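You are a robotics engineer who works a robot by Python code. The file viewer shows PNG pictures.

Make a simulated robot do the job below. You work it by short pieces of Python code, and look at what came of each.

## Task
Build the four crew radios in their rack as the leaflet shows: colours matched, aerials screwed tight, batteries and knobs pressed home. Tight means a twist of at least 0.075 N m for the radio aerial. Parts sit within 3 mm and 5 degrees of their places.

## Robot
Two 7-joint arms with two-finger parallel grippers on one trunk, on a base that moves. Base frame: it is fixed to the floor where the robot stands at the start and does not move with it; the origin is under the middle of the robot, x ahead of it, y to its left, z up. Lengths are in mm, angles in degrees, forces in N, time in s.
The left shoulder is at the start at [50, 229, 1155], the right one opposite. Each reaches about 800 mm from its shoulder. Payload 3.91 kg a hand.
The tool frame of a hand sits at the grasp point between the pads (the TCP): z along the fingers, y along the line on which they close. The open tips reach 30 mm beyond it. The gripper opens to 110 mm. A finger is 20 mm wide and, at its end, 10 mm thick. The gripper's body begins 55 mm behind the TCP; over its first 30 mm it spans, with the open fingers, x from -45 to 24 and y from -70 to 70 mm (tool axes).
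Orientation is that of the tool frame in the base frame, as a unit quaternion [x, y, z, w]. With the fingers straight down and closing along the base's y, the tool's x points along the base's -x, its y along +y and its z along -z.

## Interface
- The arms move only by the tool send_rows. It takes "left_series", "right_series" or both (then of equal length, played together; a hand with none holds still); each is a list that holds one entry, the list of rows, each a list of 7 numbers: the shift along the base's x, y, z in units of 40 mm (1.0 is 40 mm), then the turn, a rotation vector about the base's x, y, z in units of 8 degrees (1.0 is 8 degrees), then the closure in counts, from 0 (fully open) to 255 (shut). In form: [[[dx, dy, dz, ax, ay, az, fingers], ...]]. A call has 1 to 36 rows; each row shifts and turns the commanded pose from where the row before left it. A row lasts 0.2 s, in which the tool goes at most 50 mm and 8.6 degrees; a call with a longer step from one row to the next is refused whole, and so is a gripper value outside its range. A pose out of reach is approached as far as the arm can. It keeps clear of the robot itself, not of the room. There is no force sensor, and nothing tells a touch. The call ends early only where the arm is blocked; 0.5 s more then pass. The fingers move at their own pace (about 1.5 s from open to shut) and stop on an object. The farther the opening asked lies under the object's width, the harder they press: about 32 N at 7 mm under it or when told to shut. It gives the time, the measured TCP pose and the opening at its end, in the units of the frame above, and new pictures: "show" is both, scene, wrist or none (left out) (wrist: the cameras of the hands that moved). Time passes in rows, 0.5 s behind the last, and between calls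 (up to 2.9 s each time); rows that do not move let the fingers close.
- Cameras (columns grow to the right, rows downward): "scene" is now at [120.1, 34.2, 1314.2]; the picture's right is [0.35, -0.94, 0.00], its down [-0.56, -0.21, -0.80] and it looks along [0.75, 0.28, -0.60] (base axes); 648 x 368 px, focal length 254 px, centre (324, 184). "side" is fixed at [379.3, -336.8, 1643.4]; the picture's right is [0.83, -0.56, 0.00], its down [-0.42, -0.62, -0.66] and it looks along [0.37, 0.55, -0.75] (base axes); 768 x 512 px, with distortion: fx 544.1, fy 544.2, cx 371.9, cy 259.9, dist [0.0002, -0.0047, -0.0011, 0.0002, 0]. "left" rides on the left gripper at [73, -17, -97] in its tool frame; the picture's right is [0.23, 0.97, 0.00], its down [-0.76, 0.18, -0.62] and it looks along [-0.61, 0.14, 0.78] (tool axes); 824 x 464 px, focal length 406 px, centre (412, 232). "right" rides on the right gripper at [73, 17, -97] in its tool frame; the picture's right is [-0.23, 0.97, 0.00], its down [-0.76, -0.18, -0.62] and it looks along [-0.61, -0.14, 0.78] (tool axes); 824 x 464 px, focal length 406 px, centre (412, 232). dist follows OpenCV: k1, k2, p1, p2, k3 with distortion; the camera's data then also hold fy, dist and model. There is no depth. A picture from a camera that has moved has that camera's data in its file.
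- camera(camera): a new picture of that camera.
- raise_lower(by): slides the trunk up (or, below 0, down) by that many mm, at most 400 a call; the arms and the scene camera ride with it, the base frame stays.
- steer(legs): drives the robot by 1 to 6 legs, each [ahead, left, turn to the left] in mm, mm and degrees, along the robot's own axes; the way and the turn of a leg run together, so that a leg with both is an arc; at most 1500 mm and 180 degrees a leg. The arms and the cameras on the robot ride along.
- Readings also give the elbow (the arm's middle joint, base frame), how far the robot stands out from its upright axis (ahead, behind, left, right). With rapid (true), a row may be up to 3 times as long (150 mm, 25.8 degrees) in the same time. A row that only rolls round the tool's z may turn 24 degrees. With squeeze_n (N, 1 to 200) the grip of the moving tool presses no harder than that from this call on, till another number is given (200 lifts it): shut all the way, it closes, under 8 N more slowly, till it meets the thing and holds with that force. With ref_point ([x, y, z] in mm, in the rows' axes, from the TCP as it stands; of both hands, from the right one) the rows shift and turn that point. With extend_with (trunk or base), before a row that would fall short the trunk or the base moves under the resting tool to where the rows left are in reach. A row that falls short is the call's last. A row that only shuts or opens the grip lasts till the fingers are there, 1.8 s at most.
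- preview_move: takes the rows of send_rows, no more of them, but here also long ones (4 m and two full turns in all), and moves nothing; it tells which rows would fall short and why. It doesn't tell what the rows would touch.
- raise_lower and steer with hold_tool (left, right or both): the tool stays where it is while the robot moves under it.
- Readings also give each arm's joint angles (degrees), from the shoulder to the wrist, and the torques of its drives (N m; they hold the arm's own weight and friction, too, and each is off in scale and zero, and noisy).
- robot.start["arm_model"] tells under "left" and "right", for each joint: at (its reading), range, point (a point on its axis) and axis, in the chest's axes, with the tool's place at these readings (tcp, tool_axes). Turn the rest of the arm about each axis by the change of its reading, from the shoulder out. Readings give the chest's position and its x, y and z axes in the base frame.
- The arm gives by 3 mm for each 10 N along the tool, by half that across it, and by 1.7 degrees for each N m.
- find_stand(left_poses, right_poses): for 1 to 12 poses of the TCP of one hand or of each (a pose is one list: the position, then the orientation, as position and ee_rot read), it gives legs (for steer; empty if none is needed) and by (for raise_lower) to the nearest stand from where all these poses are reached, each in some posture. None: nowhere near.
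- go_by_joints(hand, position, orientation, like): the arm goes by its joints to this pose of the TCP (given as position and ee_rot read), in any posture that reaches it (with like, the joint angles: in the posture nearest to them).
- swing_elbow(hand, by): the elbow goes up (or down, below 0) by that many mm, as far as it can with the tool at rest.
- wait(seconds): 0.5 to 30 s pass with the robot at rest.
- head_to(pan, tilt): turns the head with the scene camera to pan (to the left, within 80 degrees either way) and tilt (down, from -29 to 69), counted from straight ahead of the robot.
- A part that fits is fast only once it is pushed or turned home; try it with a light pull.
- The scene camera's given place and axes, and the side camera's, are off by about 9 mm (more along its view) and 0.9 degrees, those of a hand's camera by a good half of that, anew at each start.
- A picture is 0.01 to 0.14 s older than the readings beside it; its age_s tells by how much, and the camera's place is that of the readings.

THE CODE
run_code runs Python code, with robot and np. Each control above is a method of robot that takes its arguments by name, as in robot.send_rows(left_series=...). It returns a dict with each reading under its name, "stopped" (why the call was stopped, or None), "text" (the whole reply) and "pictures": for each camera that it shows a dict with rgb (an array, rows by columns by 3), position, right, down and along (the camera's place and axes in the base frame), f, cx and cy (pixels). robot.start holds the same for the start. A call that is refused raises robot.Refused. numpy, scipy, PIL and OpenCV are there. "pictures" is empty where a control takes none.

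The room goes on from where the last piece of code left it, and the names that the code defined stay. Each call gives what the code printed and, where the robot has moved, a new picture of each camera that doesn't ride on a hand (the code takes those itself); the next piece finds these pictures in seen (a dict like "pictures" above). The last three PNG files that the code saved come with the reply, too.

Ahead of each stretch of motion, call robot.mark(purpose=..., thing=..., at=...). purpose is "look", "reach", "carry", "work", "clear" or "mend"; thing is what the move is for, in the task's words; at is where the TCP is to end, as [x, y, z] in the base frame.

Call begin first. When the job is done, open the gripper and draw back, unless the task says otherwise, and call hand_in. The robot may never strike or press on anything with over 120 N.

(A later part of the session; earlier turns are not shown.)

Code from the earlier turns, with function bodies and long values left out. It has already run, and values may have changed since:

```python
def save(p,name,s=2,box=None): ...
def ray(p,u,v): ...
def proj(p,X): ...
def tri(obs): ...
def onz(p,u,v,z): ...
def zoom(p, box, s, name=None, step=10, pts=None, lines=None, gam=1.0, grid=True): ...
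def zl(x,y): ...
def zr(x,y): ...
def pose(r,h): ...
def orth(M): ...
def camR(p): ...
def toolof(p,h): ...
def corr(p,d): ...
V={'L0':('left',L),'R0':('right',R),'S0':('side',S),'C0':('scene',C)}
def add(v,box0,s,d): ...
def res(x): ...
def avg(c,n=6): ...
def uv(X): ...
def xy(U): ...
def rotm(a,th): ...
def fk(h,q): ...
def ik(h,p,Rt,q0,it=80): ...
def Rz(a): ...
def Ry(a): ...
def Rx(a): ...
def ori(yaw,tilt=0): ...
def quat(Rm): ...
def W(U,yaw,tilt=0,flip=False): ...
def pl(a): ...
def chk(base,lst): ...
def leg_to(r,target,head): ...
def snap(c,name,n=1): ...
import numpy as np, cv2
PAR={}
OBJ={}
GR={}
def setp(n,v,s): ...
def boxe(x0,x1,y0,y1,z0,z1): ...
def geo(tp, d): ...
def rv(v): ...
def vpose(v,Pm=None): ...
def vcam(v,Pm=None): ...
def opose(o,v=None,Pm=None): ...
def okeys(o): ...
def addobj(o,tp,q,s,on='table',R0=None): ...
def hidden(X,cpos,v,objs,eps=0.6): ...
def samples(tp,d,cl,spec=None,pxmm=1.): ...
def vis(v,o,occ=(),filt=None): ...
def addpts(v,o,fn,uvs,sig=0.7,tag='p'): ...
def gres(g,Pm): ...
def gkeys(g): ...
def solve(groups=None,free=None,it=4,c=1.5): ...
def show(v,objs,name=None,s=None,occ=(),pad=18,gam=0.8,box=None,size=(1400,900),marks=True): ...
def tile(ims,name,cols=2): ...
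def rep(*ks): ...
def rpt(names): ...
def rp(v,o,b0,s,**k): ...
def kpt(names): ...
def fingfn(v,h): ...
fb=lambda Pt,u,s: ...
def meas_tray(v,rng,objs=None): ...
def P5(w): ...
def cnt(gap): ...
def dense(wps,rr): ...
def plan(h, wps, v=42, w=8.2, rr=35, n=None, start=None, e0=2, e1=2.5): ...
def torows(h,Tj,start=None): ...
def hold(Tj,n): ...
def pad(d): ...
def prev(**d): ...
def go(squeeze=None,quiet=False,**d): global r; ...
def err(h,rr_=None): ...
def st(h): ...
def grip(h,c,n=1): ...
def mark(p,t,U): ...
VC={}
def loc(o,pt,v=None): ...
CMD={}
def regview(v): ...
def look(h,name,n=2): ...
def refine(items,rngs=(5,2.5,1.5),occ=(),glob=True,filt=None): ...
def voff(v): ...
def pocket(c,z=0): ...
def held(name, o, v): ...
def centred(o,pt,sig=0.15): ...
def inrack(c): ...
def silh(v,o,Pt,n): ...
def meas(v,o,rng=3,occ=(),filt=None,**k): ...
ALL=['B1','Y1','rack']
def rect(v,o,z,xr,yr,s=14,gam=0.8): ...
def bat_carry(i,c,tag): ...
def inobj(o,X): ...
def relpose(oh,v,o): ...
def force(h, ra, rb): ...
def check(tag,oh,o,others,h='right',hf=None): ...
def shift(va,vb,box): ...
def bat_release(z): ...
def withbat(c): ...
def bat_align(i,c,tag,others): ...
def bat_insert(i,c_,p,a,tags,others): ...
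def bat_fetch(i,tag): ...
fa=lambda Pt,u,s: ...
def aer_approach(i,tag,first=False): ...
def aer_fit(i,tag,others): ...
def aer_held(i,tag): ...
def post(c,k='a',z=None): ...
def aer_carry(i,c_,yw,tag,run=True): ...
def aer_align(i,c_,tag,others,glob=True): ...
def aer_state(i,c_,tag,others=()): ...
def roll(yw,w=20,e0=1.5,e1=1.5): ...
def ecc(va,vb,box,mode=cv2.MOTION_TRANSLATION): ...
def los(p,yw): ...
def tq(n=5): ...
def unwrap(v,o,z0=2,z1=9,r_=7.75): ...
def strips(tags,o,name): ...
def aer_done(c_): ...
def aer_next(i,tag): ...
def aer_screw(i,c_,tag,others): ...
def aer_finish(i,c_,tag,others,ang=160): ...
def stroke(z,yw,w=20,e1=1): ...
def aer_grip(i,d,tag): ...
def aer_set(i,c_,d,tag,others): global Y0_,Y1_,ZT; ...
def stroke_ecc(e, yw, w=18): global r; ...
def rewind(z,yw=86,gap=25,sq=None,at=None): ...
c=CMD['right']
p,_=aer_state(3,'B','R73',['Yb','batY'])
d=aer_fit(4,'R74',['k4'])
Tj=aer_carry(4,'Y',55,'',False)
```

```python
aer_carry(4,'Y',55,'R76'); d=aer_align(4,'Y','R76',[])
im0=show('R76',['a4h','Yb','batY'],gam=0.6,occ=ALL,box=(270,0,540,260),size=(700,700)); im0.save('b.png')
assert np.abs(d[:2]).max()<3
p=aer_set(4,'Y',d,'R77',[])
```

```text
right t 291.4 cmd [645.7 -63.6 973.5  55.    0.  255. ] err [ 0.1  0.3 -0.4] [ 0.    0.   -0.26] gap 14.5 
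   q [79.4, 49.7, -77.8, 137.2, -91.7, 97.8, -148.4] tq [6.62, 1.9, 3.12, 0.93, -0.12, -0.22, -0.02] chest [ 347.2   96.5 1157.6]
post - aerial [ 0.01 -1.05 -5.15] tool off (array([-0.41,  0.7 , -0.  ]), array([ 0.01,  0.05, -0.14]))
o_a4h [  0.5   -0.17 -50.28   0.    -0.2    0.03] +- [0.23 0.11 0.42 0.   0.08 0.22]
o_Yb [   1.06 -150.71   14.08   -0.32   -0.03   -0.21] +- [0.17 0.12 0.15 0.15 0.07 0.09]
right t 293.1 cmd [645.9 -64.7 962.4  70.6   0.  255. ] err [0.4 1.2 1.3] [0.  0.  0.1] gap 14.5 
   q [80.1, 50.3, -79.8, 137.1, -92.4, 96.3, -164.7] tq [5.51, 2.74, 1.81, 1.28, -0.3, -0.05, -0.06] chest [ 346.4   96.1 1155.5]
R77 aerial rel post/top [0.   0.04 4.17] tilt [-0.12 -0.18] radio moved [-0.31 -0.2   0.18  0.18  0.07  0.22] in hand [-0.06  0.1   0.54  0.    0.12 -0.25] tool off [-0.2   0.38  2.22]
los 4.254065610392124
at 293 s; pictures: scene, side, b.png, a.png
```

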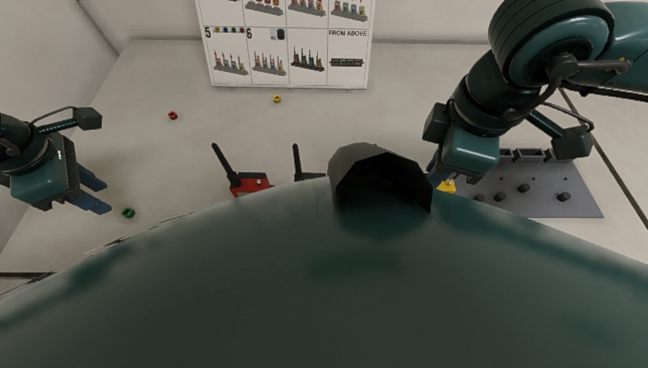

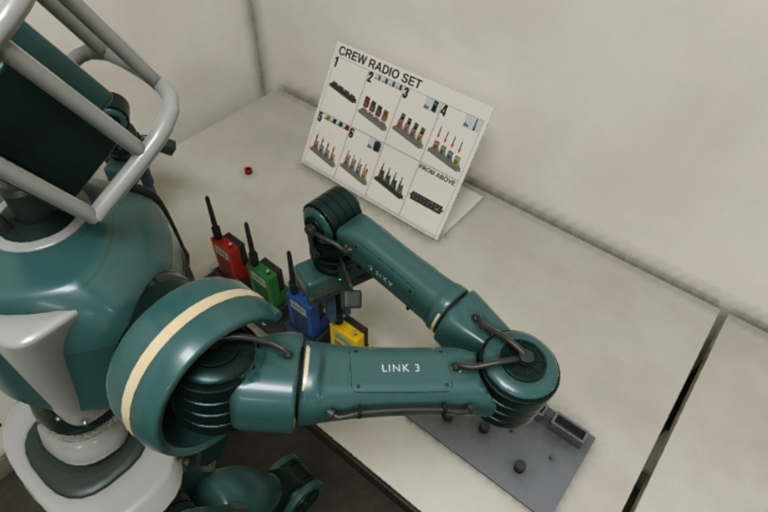

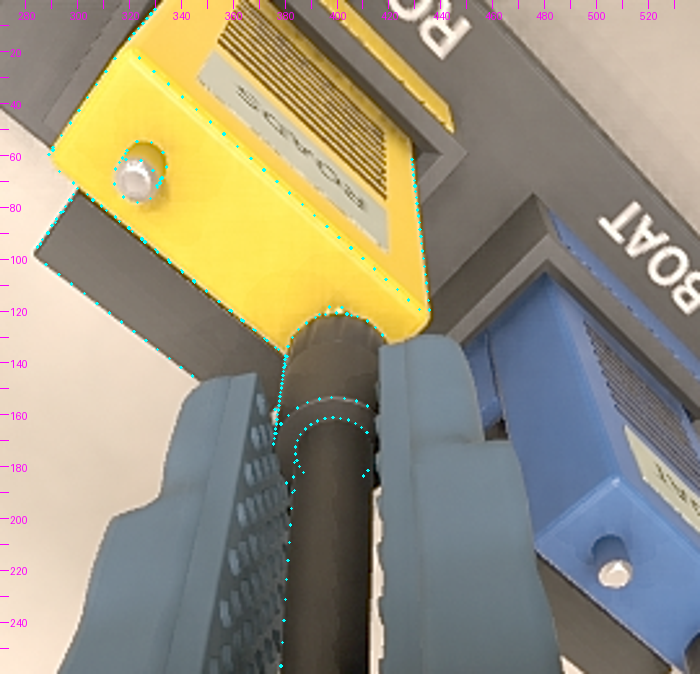

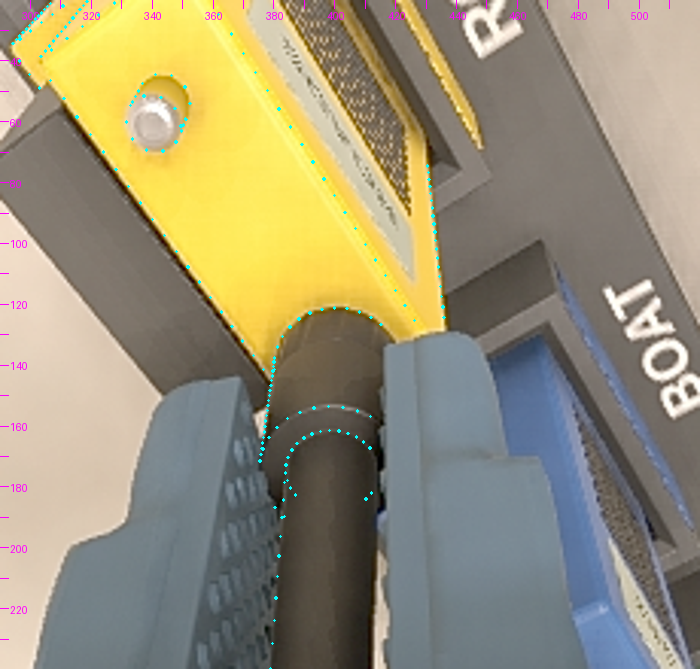

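```python
mark('work','aerial: screw in',CMD['right'])
c=CMD['right'].copy(); ax=c[:3]+Rz(c[3])@[0.45,0,0]
go(right=plan('right',[(*c[:3],Y1_,0)],w=18,e0=1.5,e1=1.5)); p,_=aer_state(4,'Y','R78',[]); print('>>',los(p,Y1_))
rewind(ZT-4.7,Y0_,at=ax); PAR['o_a4h'][0]=0; p,_=aer_state(4,'Y','R79',[]); print('>>',los(p,Y0_))
stroke(ZT-6.1,Y1_,20); p,_=aer_state(4,'Y','R80',[]); print('>>',los(p,Y1_))
rewind(ZT-5.5,Y0_); p,_=aer_state(4,'Y','R81',[]); print('>>',los(p,Y0_))
stroke(ZT-6.9,Y1_,20); p,_=aer_state(4,'Y','R82',[]); print('>>',los(p,Y1_))
tile([zoom(V[v][1],(320,20,460,190),3.3,gam=0.5) for v in('R77','R79','R81','R78','R80','R82')],'a.png',3)
```

```text
right t 297.5 cmd [ 645.9  -64.7  962.4 -258.4    0.   255. ] err [0.5 1.1 0.3] [ 0.32 -0.01 -0.26] gap 14.5 
   q [74.9, 49.9, -74.7, 137.2, -93.9, 99.3, 163.9] tq [6.47, 3.58, 2.04, 1.03, -0.41, 0.34, 0.02] chest [ 346.8   97.  1155.8]
R78 aerial rel post/top [0.12 0.01 2.79] tilt [ 0.58 -0.36] radio moved [ 1.47  0.18  0.24  0.39  0.2  -0.48] in hand [-0.21  0.03  0.7   0.    0.04 -0.33] tool off [0.28 0.34 0.64]
>> 2.755933963145975
right t 302.6 cmd [646.  -64.3 963.7  70.6   0.  255. ] err [ 0.9  1.2 -0.9] [-0.05 -0.15  0.35] gap 14.7 
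   q [79.0, 50.0, -79.3, 137.1, -93.3, 96.8, -164.9] tq [6.84, 2.3, 3.09, 1.89, -0.23, -0.19, 0.0] chest [ 347.5   95.8 1156.9]
R79 aerial rel post/top [0.04 0.09 3.3 ] tilt [-0.15 -0.21] radio moved [-0.47 -0.33  0.27  0.29  0.07  0.49] in hand [-0.08  0.21  0.74  0.    0.48 -0.25] tool off [ 0.27  0.38 -0.02]
>> 3.4950074448043575
right t 306.8 cmd [ 646.   -64.3  962.3 -258.4    0.   255. ] err [-0.1 -0.1  0.2] [0.33 0.15 0.09] gap 14.6 
   q [74.2, 49.8, -74.2, 137.0, -94.2, 99.5, 163.6] tq [6.89, 3.17, 2.76, 0.91, -0.44, 0.21, -0.03] chest [ 345.8   96.3 1155.5]
R80 aerial rel post/top [ 0.17 -0.16  2.75] tilt [ 0.79 -0.37] radio moved [ 1.61  0.17  0.18  0.2   0.28 -0.47] in hand [-0.17  0.06  0.93  0.    0.14 -0.42] tool off [0.45 0.04 0.45]
>> 2.3737432677905157
right t 311.9 cmd [646.  -64.3 962.9  70.6   0.  255. ] err [-0.6 -0.3 -0.1] [ 0.21 -0.15  0.18] gap 14.7 
   q [79.3, 50.5, -79.5, 137.2, -93.1, 96.2, -165.2] tq [6.96, 1.52, 2.99, 1.51, -0.13, -0.13, -0.03] chest [ 345.9   96.2 1155.8]
R81 aerial rel post/top [-0.17 -0.16  2.94] tilt [-0.05 -0.15] radio moved [-0.59 -0.22  0.33 -0.06 -0.11  0.45] in hand [0.42 0.25 0.7  0.   0.37 0.21] tool off [-0.15 -0.02  0.47]
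>> 2.537779427093852
right t 316.1 cmd [ 646.   -64.3  961.5 -258.4    0.   255. ] err [ 0.5  1.5 -0.6] [ 0.08 -0.08 -0.16] gap 14.7 
   q [73.2, 49.5, -73.5, 137.3, -94.9, 100.3, 164.1] tq [5.72, 2.6, 2.19, 1.23, -0.17, -0.18, 0.05] chest [ 345.8   96.1 1155.9]
R82 aerial rel post/top [-0.01 -0.25  1.5 ] tilt [-0.   -0.44] radio moved [ 0.24  0.42  0.33 -0.05  0.11  0.04] in hand [ 0.35  0.06  1.03  0.   -0.03 -0.46] tool off [0.01 0.24 0.08]
>> 1.020431683701148
at 316 s; pictures: scene, side, a.png
```

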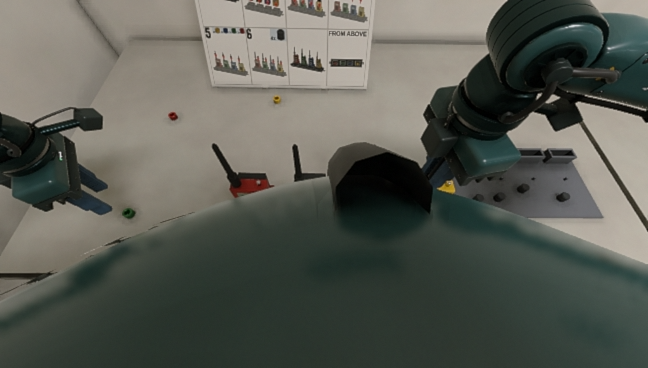

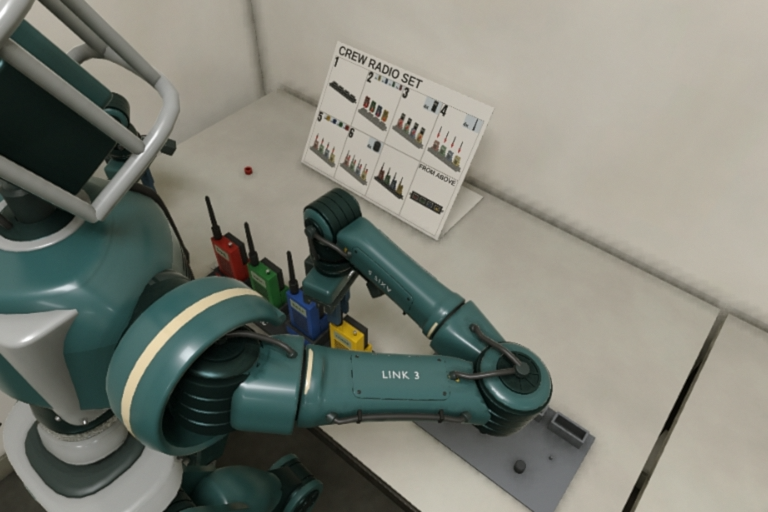

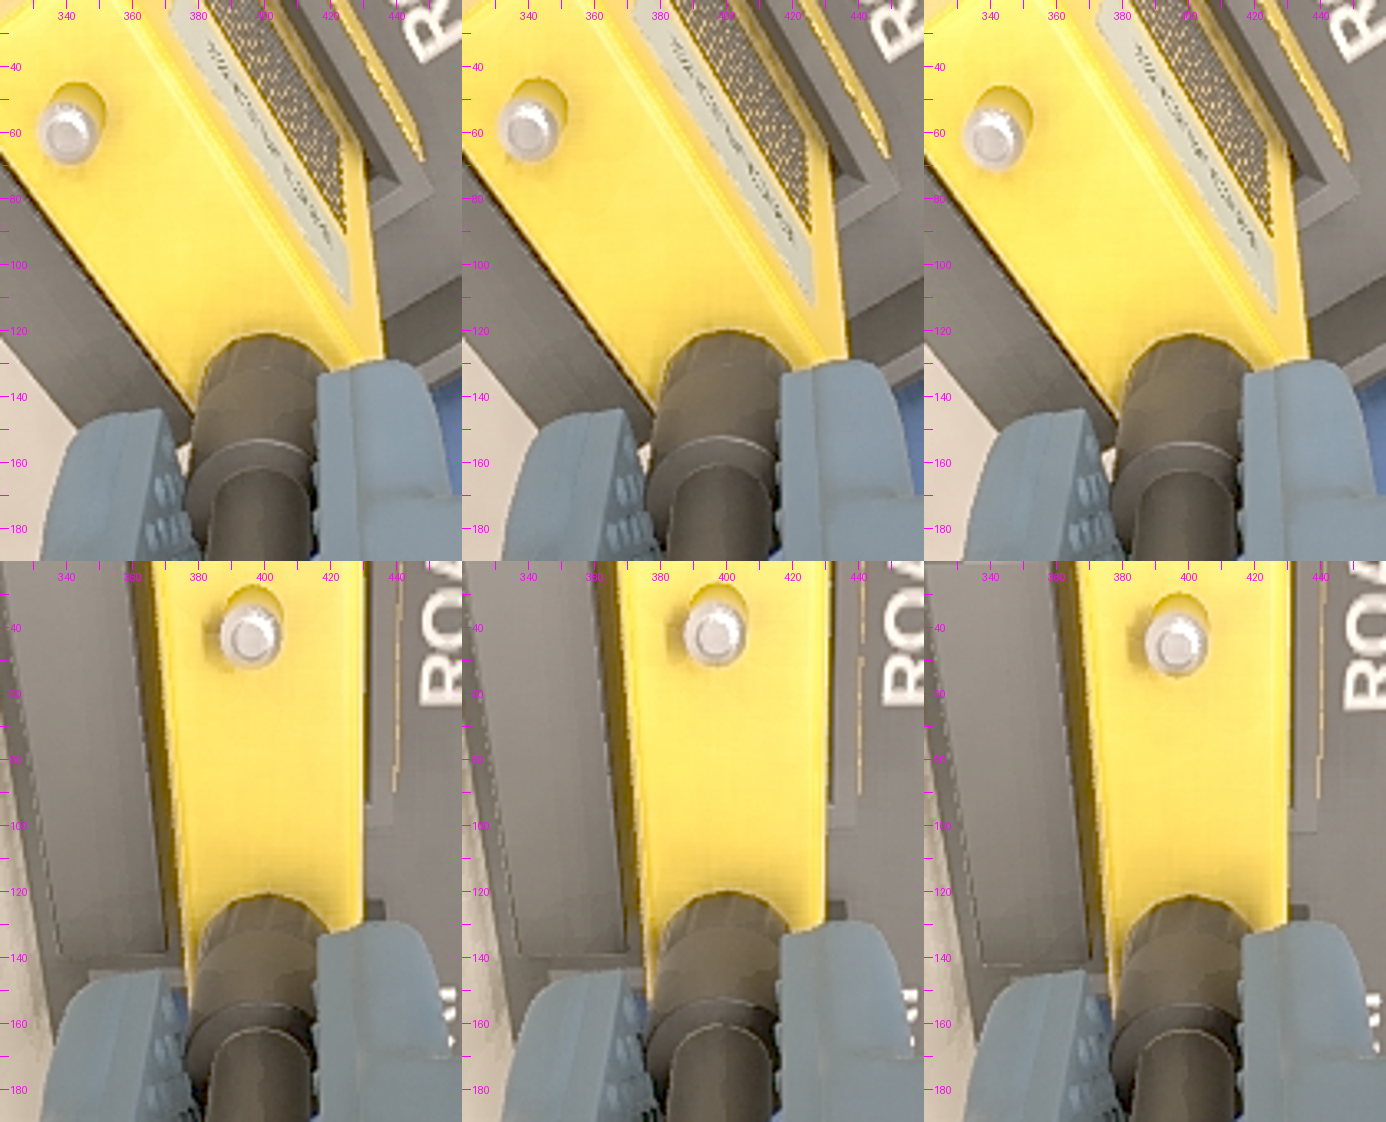

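```python
mark('work','aerial: tighten',CMD['right'])
rewind(ZT-6.3,10); look('right','R83')
stroke(ZT-7.3,-155,14); look('right','R84')
c=CMD['right']; go(right=plan('right',[(*c[:3],-200,0)],w=12,e0=1.5,e1=1)); p,_=aer_state(4,'Y','R85',[]); print(los(p,-200))
strips(['R82','R83','R84','R85'],'a4h','a.png')
```

```text
right t 320.6 cmd [646.  -64.3 962.1  10.    0.  255. ] err [ 1.3  0.6 -0.3] [-0.35 -0.1   0.19] gap 14.7 
   q [79.0, 49.9, -78.9, 137.1, -93.1, 97.2, -104.2] tq [6.95, 1.26, 2.81, 1.37, -0.21, -0.07, 0.03] chest [ 346.    96.6 1153.5]
right t 323.8 cmd [ 646.   -64.3  961.1 -155.     0.   255. ] err [-0.3  0.4 -0.8] [0.44 0.26 0.28] gap 14.7 
   q [74.7, 50.0, -75.3, 137.1, -94.4, 98.7, 60.0] tq [6.52, 3.49, 3.04, 1.08, -0.4, 0.03, 0.09] chest [ 345.5   96.4 1156.4]
right t 325.2 cmd [ 646.   -64.3  961.1 -200.     0.   255. ] err [ 0.2  0.5 -1. ] [0.18 0.18 0.15] gap 14.5 
   q [75.0, 49.7, -74.9, 137.0, -93.8, 99.3, 105.3] tq [6.54, 2.93, 3.22, 1.31, -0.17, -0.19, 0.08] chest [ 346.8   96.5 1151.9]
R85 aerial rel post/top [0.07 0.   1.53] tilt [ 0.28 -0.3 ] radio moved [-0.28  0.59  0.19 -0.41  0.38  0.08] in hand [ 0.47  0.06  1.37  0.   -0.3  -0.23] tool off [0.34 0.24 0.13]
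1.40063945145703
at 325 s; pictures: scene, side, a.png
```

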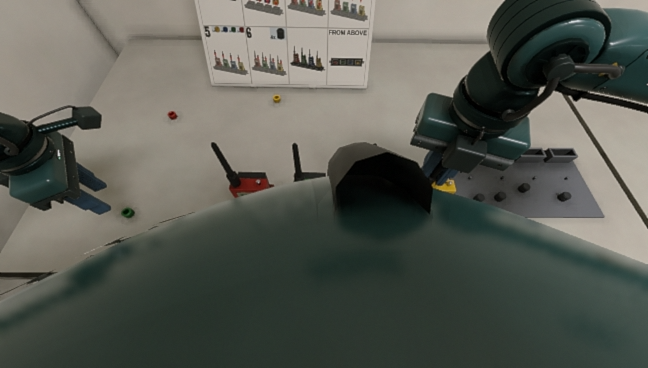

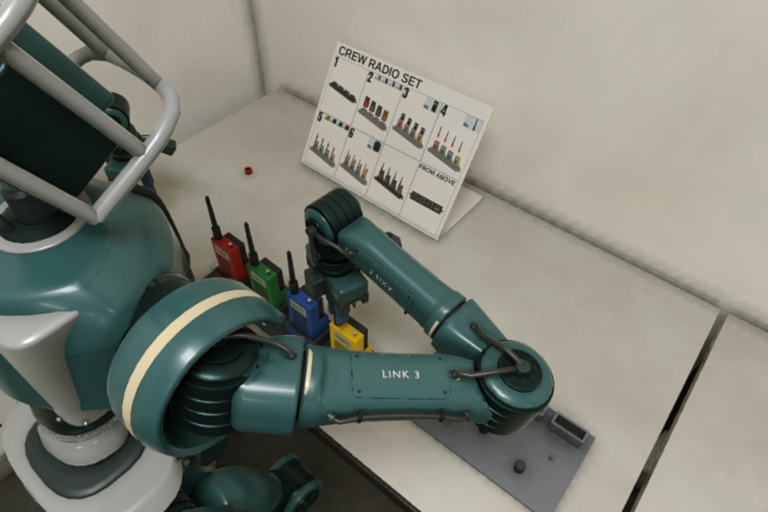

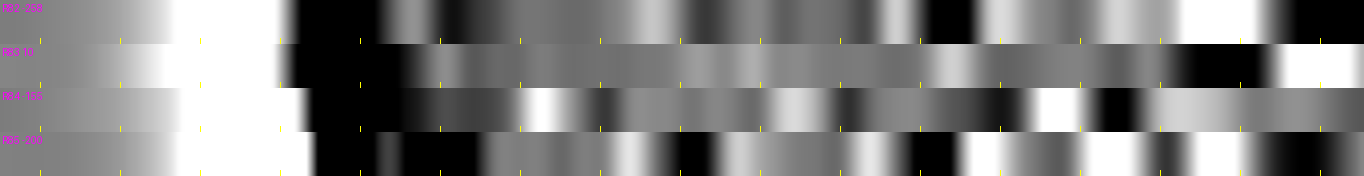

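```python
aer_done('Y')
c=CMD['right'].copy(); mark('clear','aerial',(c[0],c[1],1055)); go(right=grip('right',cnt(36)),quiet=True); look('right','R86')
c=CMD['right'].copy(); b=loc('rB',(0,0,0)); g=loc('rG',(0,0,0))
TRr=plan('right',[(c[0],c[1],1062,c[3],0),(b[0],b[1],985,-120,0),(b[0],b[1],842,-120,0)],rr=[14,70],v=40,e1=3.5)
TL=plan('left',[(g[0],g[1],842,120,0,cnt(36))],v=12)
mark('reach','blue and green rings',TRr[-1]); go(right=TRr,left=TL); look('right','R87'); look('left','L19')
def small_fit(o,tag,others=()):
    # measure the part against the hand: both the view and the part may shift
    os_=[o]+list(others)
    for rng in(7,3,1.5):
        for q in os_: meas(tag,q,rng,filt=fring if q[0]=='r' else fknob)
        solve([(tag,q) for q in os_],free={'dv_'+tag},it=3,c=3)
    solve(it=2); t,Rt=vpose(tag); d=loc(o,(0,0,0))-uv(t); print(o,'- tool',d,'tool off',voff(tag)[0]); return d
fring=None
def fknob(Pt,u,s): return np.ones(len(Pt),bool)
dB=small_fit('rB','R87'); dG=small_fit('rG','L19'); rep('d_ring')
tile([show('R87',['rB'],size=(600,600),pad=50,gam=0.6),show('L19',['rG'],size=(600,600),pad=50,gam=0.6)],'a.png')
```

```text
right t 329.7 cmd [ 848.7 -315.6  842.  -120.     0.   171.5] err [ 1.4  0.8 -0.7] [-0.04  0.11  0.05] gap 35.2 
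   q [69.1, 58.0, -81.6, 76.2, -98.4, 78.4, -42.0] tq [9.07, 5.48, 3.65, 2.08, -0.15, -0.18, 0.04] chest [ 346.6   96.1 1156.6]
left t 329.7 cmd [646.4 488.4 842.  120.    0.  171.5] err [-0.5  0.4  0.6] [ 0.16  0.02 -0.24] gap 35.6 
   q [66.8, 91.2, -93.3, 123.8, -105.1, 68.0, -24.3] tq [4.19, 5.0, 4.59, 1.17, 0.17, -0.19, -0.06] chest [ 346.6   96.1 1156.6]
rB - tool [  0.49  -1.03 -60.72] tool off [-0.24  0.77 -0.1 ]
rG - tool [  0.33  -0.83 -61.33] tool off [-0.34  0.69  0.5 ]
d_ring [9.35 9.95] +- [0.04 0.23]
at 330 s; pictures: scene, side, a.png
```

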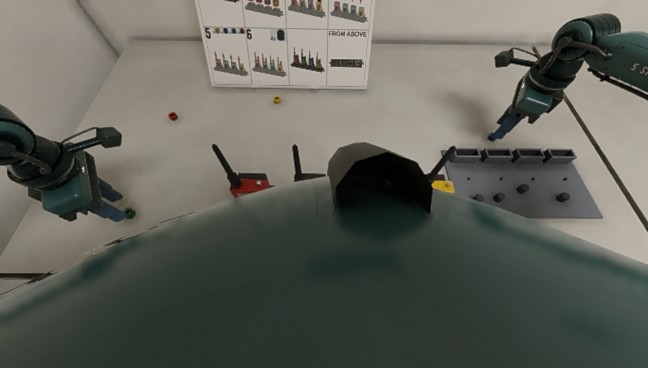

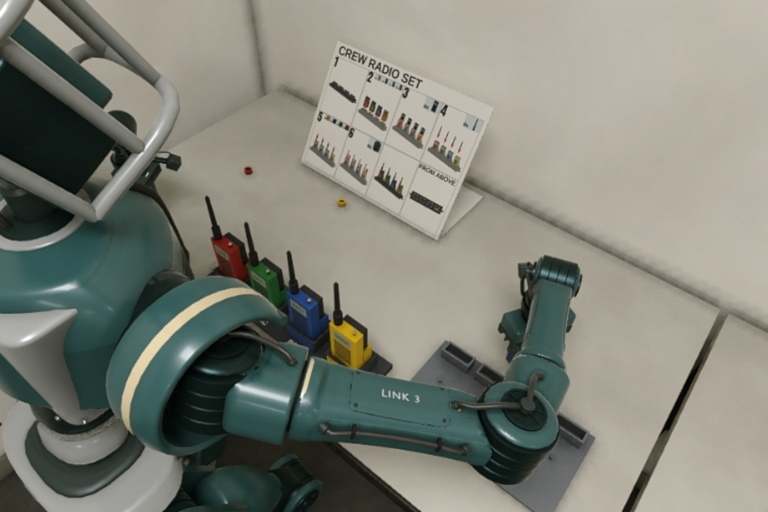

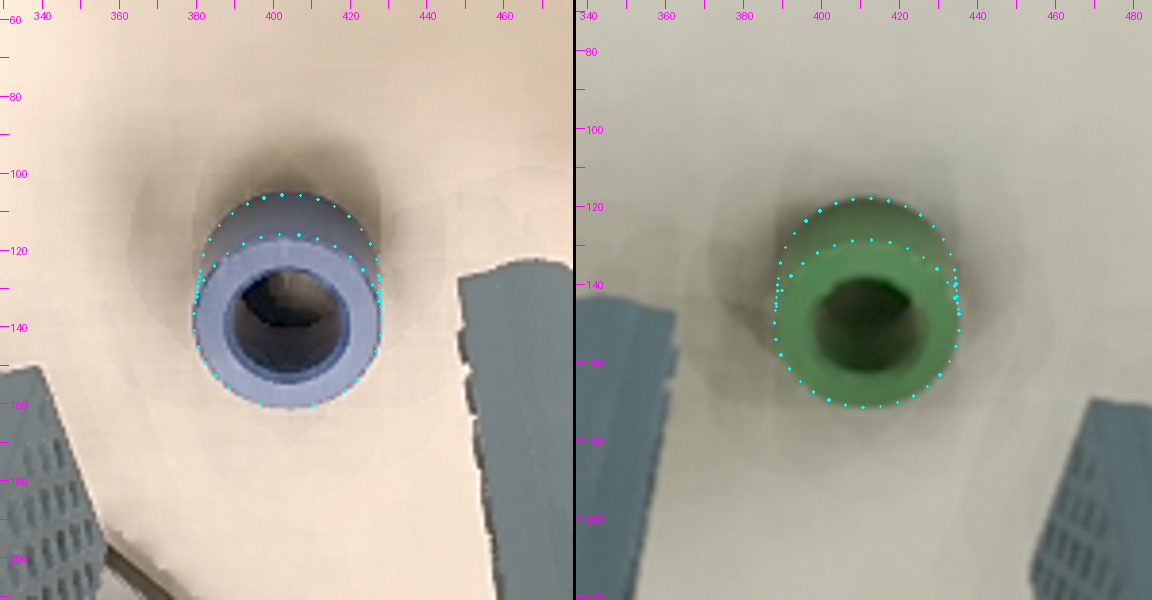

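```python
def small_path(h,d,hz):
    c=CMD[h].copy(); Tj=plan(h,[(c[0]+d[0],c[1]+d[1],c[2]+d[2]+hz,c[3],c[4])],v=10); return np.r_[Tj,Tj[-1:],[np.r_[Tj[-1][:5],255]]]
def small_held(o,tag,sz=.6):
    oh=o+'h'; held(oh,o,tag); R0=OBJ[oh]['R0']; b=R0@PAR['o_'+oh][:3]; b[1]=0
    ax=R0[:,2].copy(); ax[1]=0; ax/=np.linalg.norm(ax); Rn=np.array([np.cross([0,1,0],ax),[0,1,0],ax]).T
    OBJ[oh]['R0']=Rn; setp('o_'+oh,[*(Rn.T@b),0,0,0],(1.5,.25,sz,1e-3,.4,1.))
    for rng in(5,2.5,1.5): meas(tag,oh,rng); solve([(tag,oh)],free={'o_'+oh},it=3,c=3)
    rep('o_'+oh)
mark('reach','green and blue rings',loc('rG',(0,0,32)))
A,B_=small_path('left',dG,32),small_path('right',dB,32)
go(left=A,right=B_,squeeze=20); look('left','L20'); look('right','R88'); small_held('rG','L20'); small_held('rB','R88')
def tip(c_): return loc('aer'+c_,(0,0,101))
t=tip('G'); c=CMD['left']; print(t)
TL=plan('left',[(c[0],c[1],985,c[3],0),(c[0]+10,380,1064,110,0),(t[0],t[1],1064,100,0),(t[0],t[1],t[2]+37,100,0)],rr=[70,50,10],v=40,e1=4); prev(left=TL)
tile([show('R88',['rBh'],size=(600,600),pad=50,gam=0.6),show('L20',['rGh'],size=(600,600),pad=50,gam=0.6)],'a.png')
```

```text
left t 332.1 cmd [646.8 487.5 812.7 120.    0.  255. ] err [-0.3  0.2  0.1] [ 0.16  0.02 -0.09] gap 17.7 
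   q [63.5, 88.3, -95.4, 121.1, -108.5, 63.7, -22.7] tq [4.62, 5.77, 4.52, 1.36, 0.19, -0.17, -0.06] chest [ 346.6   96.2 1156.6]
right t 332.1 cmd [ 849.2 -316.6  813.3 -120.     0.   255. ] err [1.  0.2 0.1] [-0.04  0.11  0.05] gap 18.0 
   q [66.4, 56.2, -82.2, 73.0, -99.1, 75.0, -43.1] tq [9.17, 5.54, 3.43, 1.65, -0.05, -0.15, -0.02] chest [ 346.6   96.2 1156.6]
o_rGh [  0.18  -0.07 -31.28   0.     0.07   0.31] +- [0.31 0.12 0.47 0.   0.38 0.89]
o_rBh [ -0.15   0.14 -31.29   0.    -0.04   0.57] +- [0.27 0.12 0.46 0.   0.38 0.74]
[ 646.05  136.91 1011.62]
17 rows; every row is in reach
at 332 s; pictures: scene, side, a.png
```

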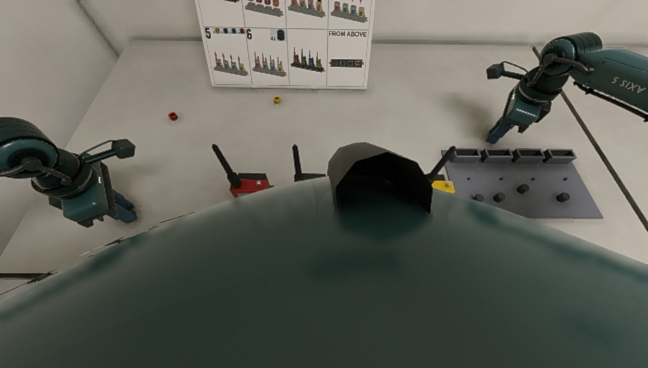

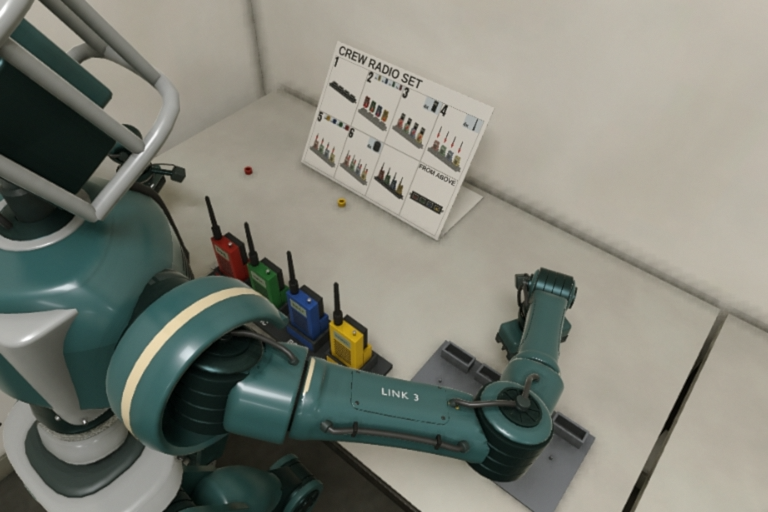

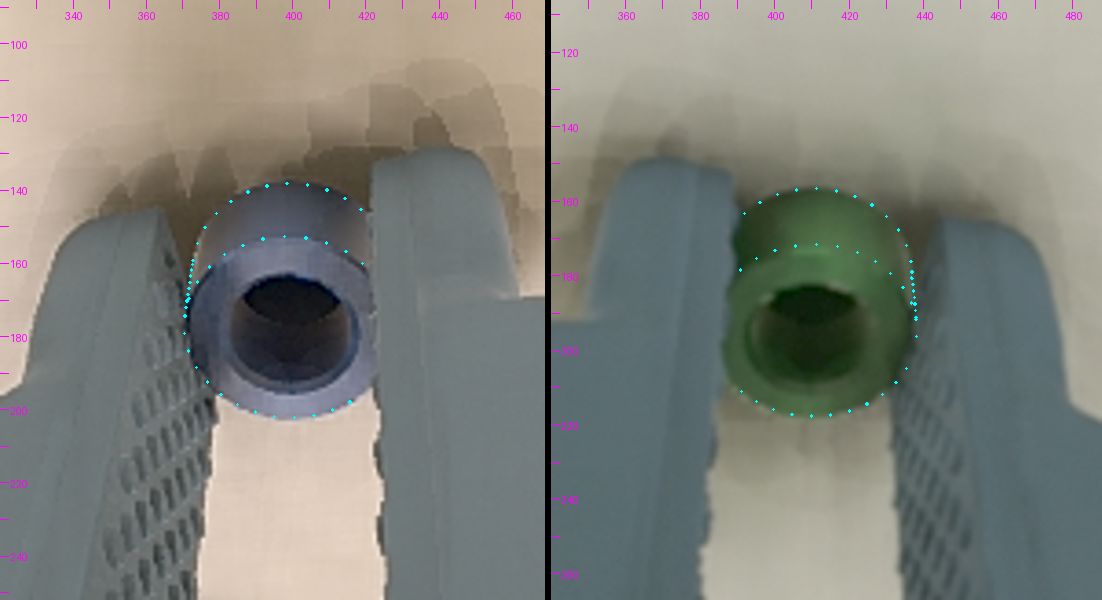

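```python
mark('carry','green ring',TL[-1]); go(left=TL); look('left','L21')
def ring_align(c_,tag,others):
    oh='r'+c_+'h'; occ=ALL+[oh]; rad=[c_+'c']+[q+'c' for q in others]; its=[(tag,q) for q in ['rack']+rad+['bt'+q[0] for q in rad]+['aer'+q[0] for q in rad]]
    for rng in(5,3):
        for v,q in its: meas(v,q,rng,occ=occ,filt=fa if q[:3]=='aer' else None)
        solve(its,free={'dv_'+tag}|{'o_'+q for q in rad},it=3,c=3)
    for rng in(2,1.5):
        for v,q in its: meas(v,q,rng,occ=occ,filt=fa if q[:3]=='aer' else None)
        meas(tag,oh,rng); solve(it=2)
    d=tip(c_)-loc(oh,(0,0,0),tag); print('tip - ring',d,'collar - ring',loc('aer'+c_,(0,0,25.5))-loc(oh,(0,0,0),tag),'tool off',voff(tag)); rep('o_'+oh,*['o_'+q for q in rad],*['o_aer'+q[0] for q in rad]); return d
d=ring_align('G','L21',['R'])
show('L21',['rGh','Gc','btG','aerG','Rc','btR','aerR'],'a.png',gam=0.6,occ=ALL,box=(250,0,600,330))
```

```text
left t 336.0 cmd [ 646.   136.9 1048.6  100.     0.   255. ] err [-0.5 -0.5  0.1] [0.01 0.16 0.36] gap 17.7 
   q [97.7, 23.9, -79.7, 123.8, -76.5, 97.1, 21.9] tq [10.28, 0.73, 4.84, -1.18, 0.09, -0.23, -0.02] chest [ 345.9   95.9 1155.2]
tip - ring [ 0.58  1.08 -4.56] collar - ring [  0.71   1.05 -80.06] tool off (array([-0.76, -0.69, -0.61]), array([-0.01,  0.09,  0.15]))
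o_rGh [  0.17  -0.15 -31.57   0.    -0.02   0.23] +- [0.32 0.12 0.47 0.   0.37 0.78]
o_Gc [ 0.87 50.2  13.78 -1.49  0.01 -0.24] +- [0.24 0.34 0.29 0.22 0.13 0.11]
o_Rc [ -0.01 149.57  13.86  -0.16  -0.01  -0.07] +- [0.2  0.43 0.29 0.24 0.14 0.12]
o_aerG [-10.17  18.06 116.04   0.    -0.04   0.14] +- [0.13 0.17 0.67 0.   0.26 0.18]
o_aerR [-10.1   18.06 115.77   0.     0.     0.  ] +- [0.]
at 336 s; pictures: scene, side, a.png
```

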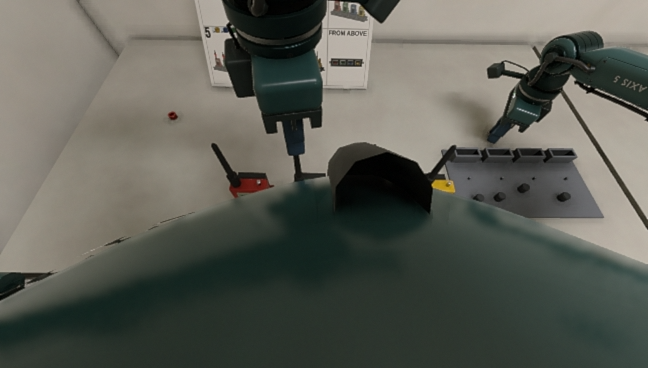

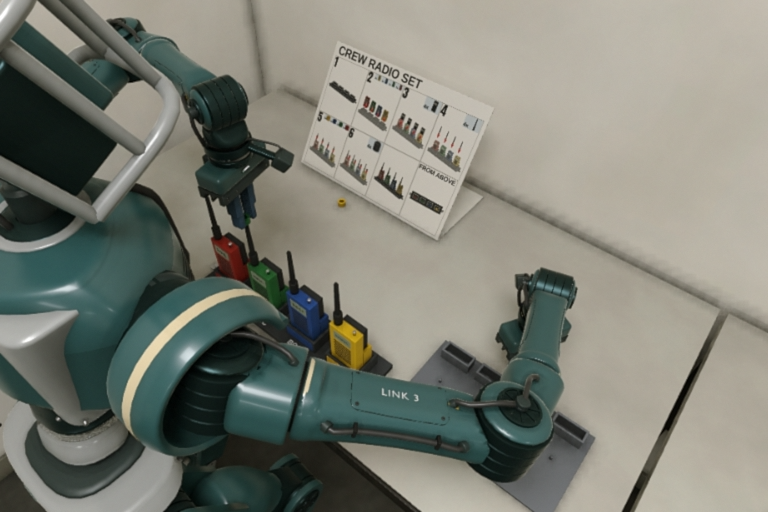

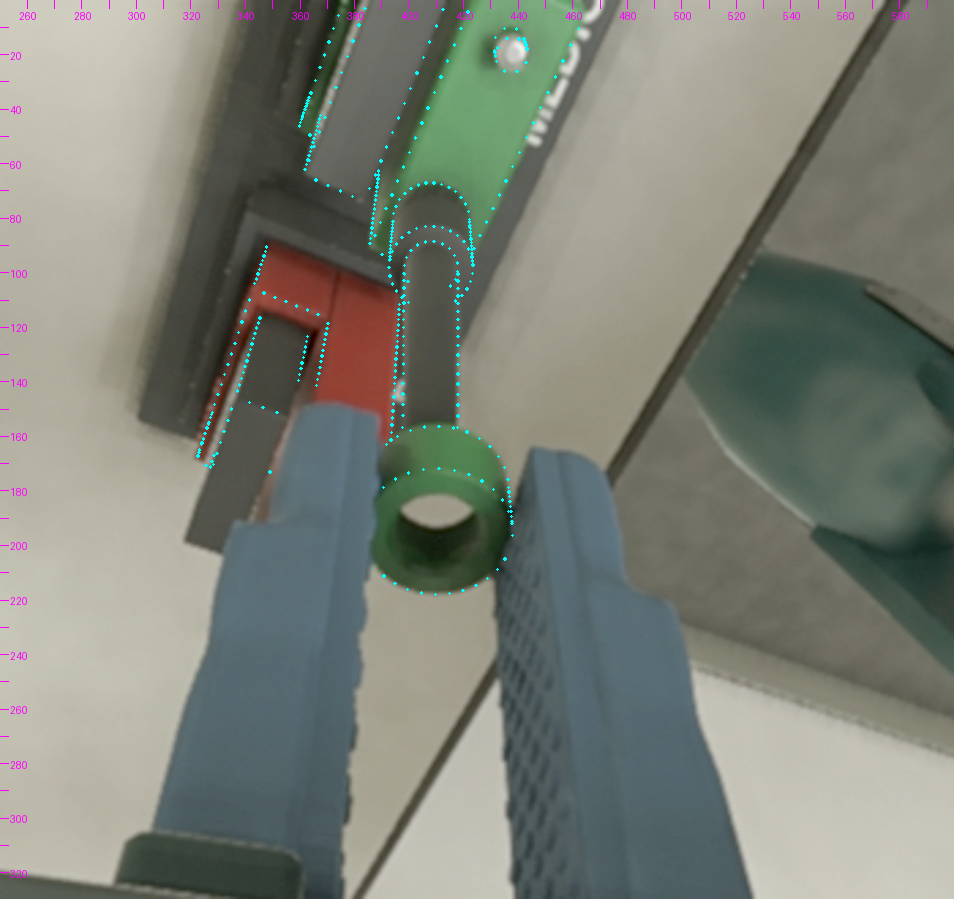

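```python
def ring_down(h,c_,tag,push=2.5):
    oh='r'+c_+'h'; c=CMD[h].copy(); v0=[k for k in VC if VC[k] is not None and V[k][0]==h][-1]
    d1=tip(c_)-loc(oh,(0,0,0),v0); d2=loc('aer'+c_,(0,0,25.5))-loc(oh,(0,0,0),v0); zs=c[2]+d2[2]
    mark('carry',{'G':'green','R':'red','B':'blue','Y':'yellow'}[c_]+' ring',(c[0]+d2[0],c[1]+d2[1],zs))
    T1=plan(h,[(c[0]+d1[0],c[1]+d1[1],c[2]-2,c[3],c[4]),(c[0]+d1[0],c[1]+d1[1],c[2]-16,c[3],c[4])],v=6,rr=1,e1=1)
    T2=plan(h,[(c[0]+d2[0],c[1]+d2[1],zs-push,c[3],c[4])],v=14,start=T1[-1],e0=1.5,e1=4)
    go(**{h:np.r_[T1,T2]}); look(h,tag)
    its=[(tag,q) for q in['rack',c_+'c','bt'+c_]]; refine(its,rngs=(5,2.5,1.5),occ=ALL+[oh],glob=False)
    for k in its: GR.pop(k,None)
    print('ring above collar',loc(oh,(0,0,0),tag)-loc('aer'+c_,(0,0,25.5)),'tool off',voff(tag)[0])
    return zs,show(tag,[oh,c_+'c','aer'+c_],gam=0.6,occ=ALL,box=(320,40,500,320),size=(700,800))
zs,im=ring_down('left','G','L22'); im.save('a.png')
```

```text
left t 338.6 cmd [646.8 138.  966.1 100.    0.  255. ] err [-0.3 -0.8  4.5] [-0.09 -0.08  0.2 ] gap 17.7 
   q [90.3, 25.0, -88.9, 126.3, -89.1, 90.7, 21.8] tq [7.44, 1.16, 1.88, -0.41, 0.04, 0.04, -0.05] chest [ 346.5   96.1 1154.3]
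ring above collar [ 0.23 -0.32  2.02] tool off [-0.63 -1.08  3.9 ]
at 339 s; pictures: scene, side, a.png
```

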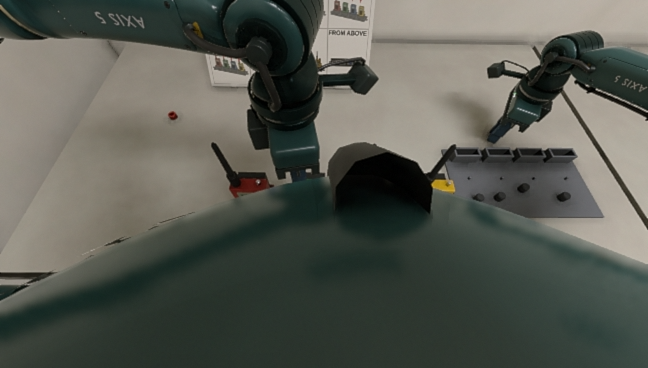

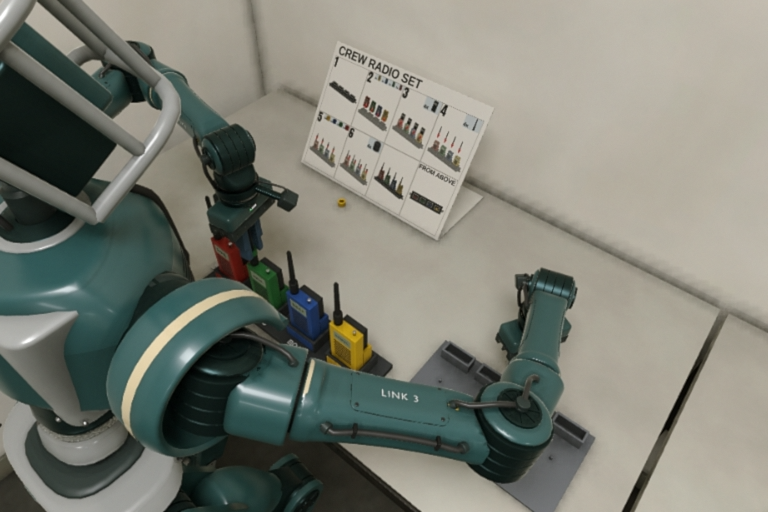

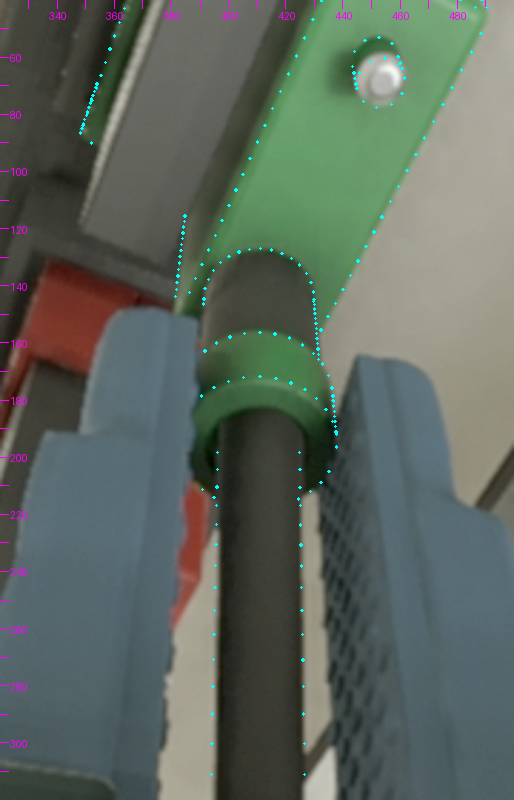

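```python
c=CMD['left'].copy(); mark('work','green ring: press home',(c[0],c[1],c[2]-4))
go(left=plan('left',[(c[0],c[1],c[2]-4,c[3],0)],v=3)); look('left','L23')
for n,b in[('steel post',(438,48,468,84)),('collar foot',(388,120,434,145)),('ring',(392,152,440,190))]: print(n,ecc('L22','L23',b))
tile([zoom(V[v][1],(360,40,480,230),4.5,gam=0.6) for v in('L22','L23')],'a.png')
```

```text
left t 339.6 cmd [646.8 138.  962.1 100.    0.  255. ] err [0.2 0.5 5.5] [-0.09 -0.08  0.2 ] gap 17.8 
   q [89.9, 25.0, -89.3, 126.3, -89.7, 90.4, 21.8] tq [7.01, 1.43, 1.48, -0.22, -0.1, 0.04, -0.07] chest [ 346.5   96.1 1154.1]
steel post (array([0.93, 2.71]), 0.994)
collar foot (array([0.11, 3.48]), 0.996)
ring (array([0.11, 4.42]), 0.959)
at 340 s; pictures: scene, side, a.png
```

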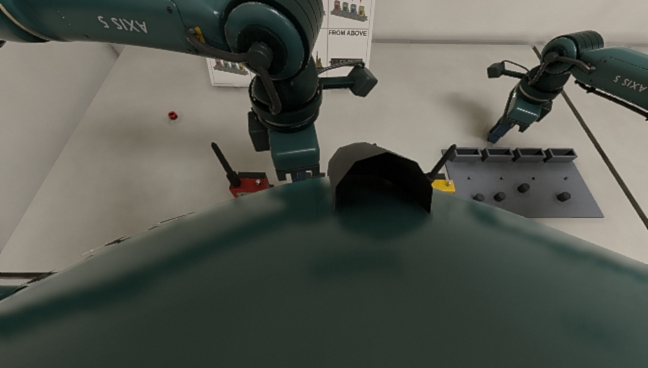

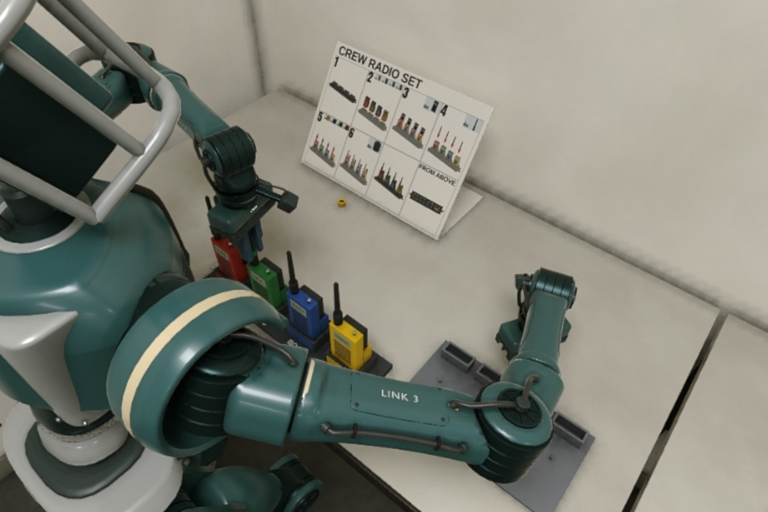

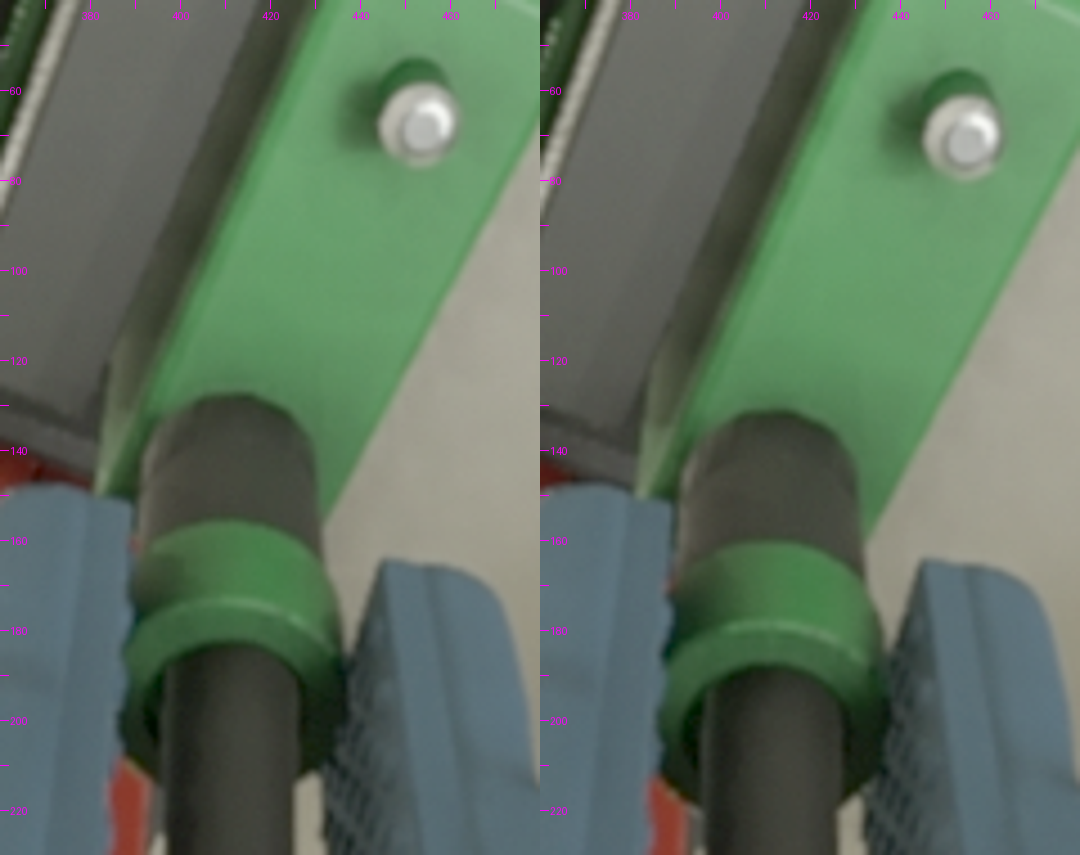

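```python
mark('clear','green ring',(c[0],c[1],1062))
go(left=grip('left',cnt(36))); look('left','L24')
def ring_on(c_,tag,z0=25.5):
    o='ring'+c_; addobj(o,'ring',[0,0,z0,0,0,0],(.25,.25,3,1e-3,1,1),on='aer'+c_); ALL.append(o)
    its=[(tag,q) for q in['rack',c_+'c','bt'+c_,'aer'+c_,o]]
    for rng in(6,3,2,1.5):
        for v,q in its: meas(v,q,rng,occ=ALL,filt=fa if q[:3]=='aer' else None)
        solve(its,free={'dv_'+tag,'o_'+c_+'c','o_aer'+c_,'o_'+o},it=3)
    rep('o_aer'+c_,'o_'+o); return show(tag,[o,c_+'c','aer'+c_],gam=0.6,occ=ALL,box=(330,60,490,260),size=(700,800))
ring_on('G','L24').save('a.png')
```

```text
left t 340.6 cmd [646.8 138.  962.1 100.    0.  171.5] err [-0.6 -0.6 -0.4] [-0.09 -0.08  0.2 ] gap 35.9 
   q [89.4, 25.2, -89.9, 126.4, -90.5, 90.1, 21.6] tq [11.17, 1.28, 5.2, 0.26, 0.12, -0.15, -0.01] chest [ 347.1   96.3 1153.8]
o_aerG [-10.25  17.94 116.25   0.    -0.03  -0.08] +- [0.11 0.16 0.48 0.   0.25 0.15]
o_ringG [ 0.22  0.09 26.12  0.   -0.35  0.11] +- [0.13 0.2  0.56 0.   0.79 0.69]
at 341 s; pictures: scene, side, a.png
```

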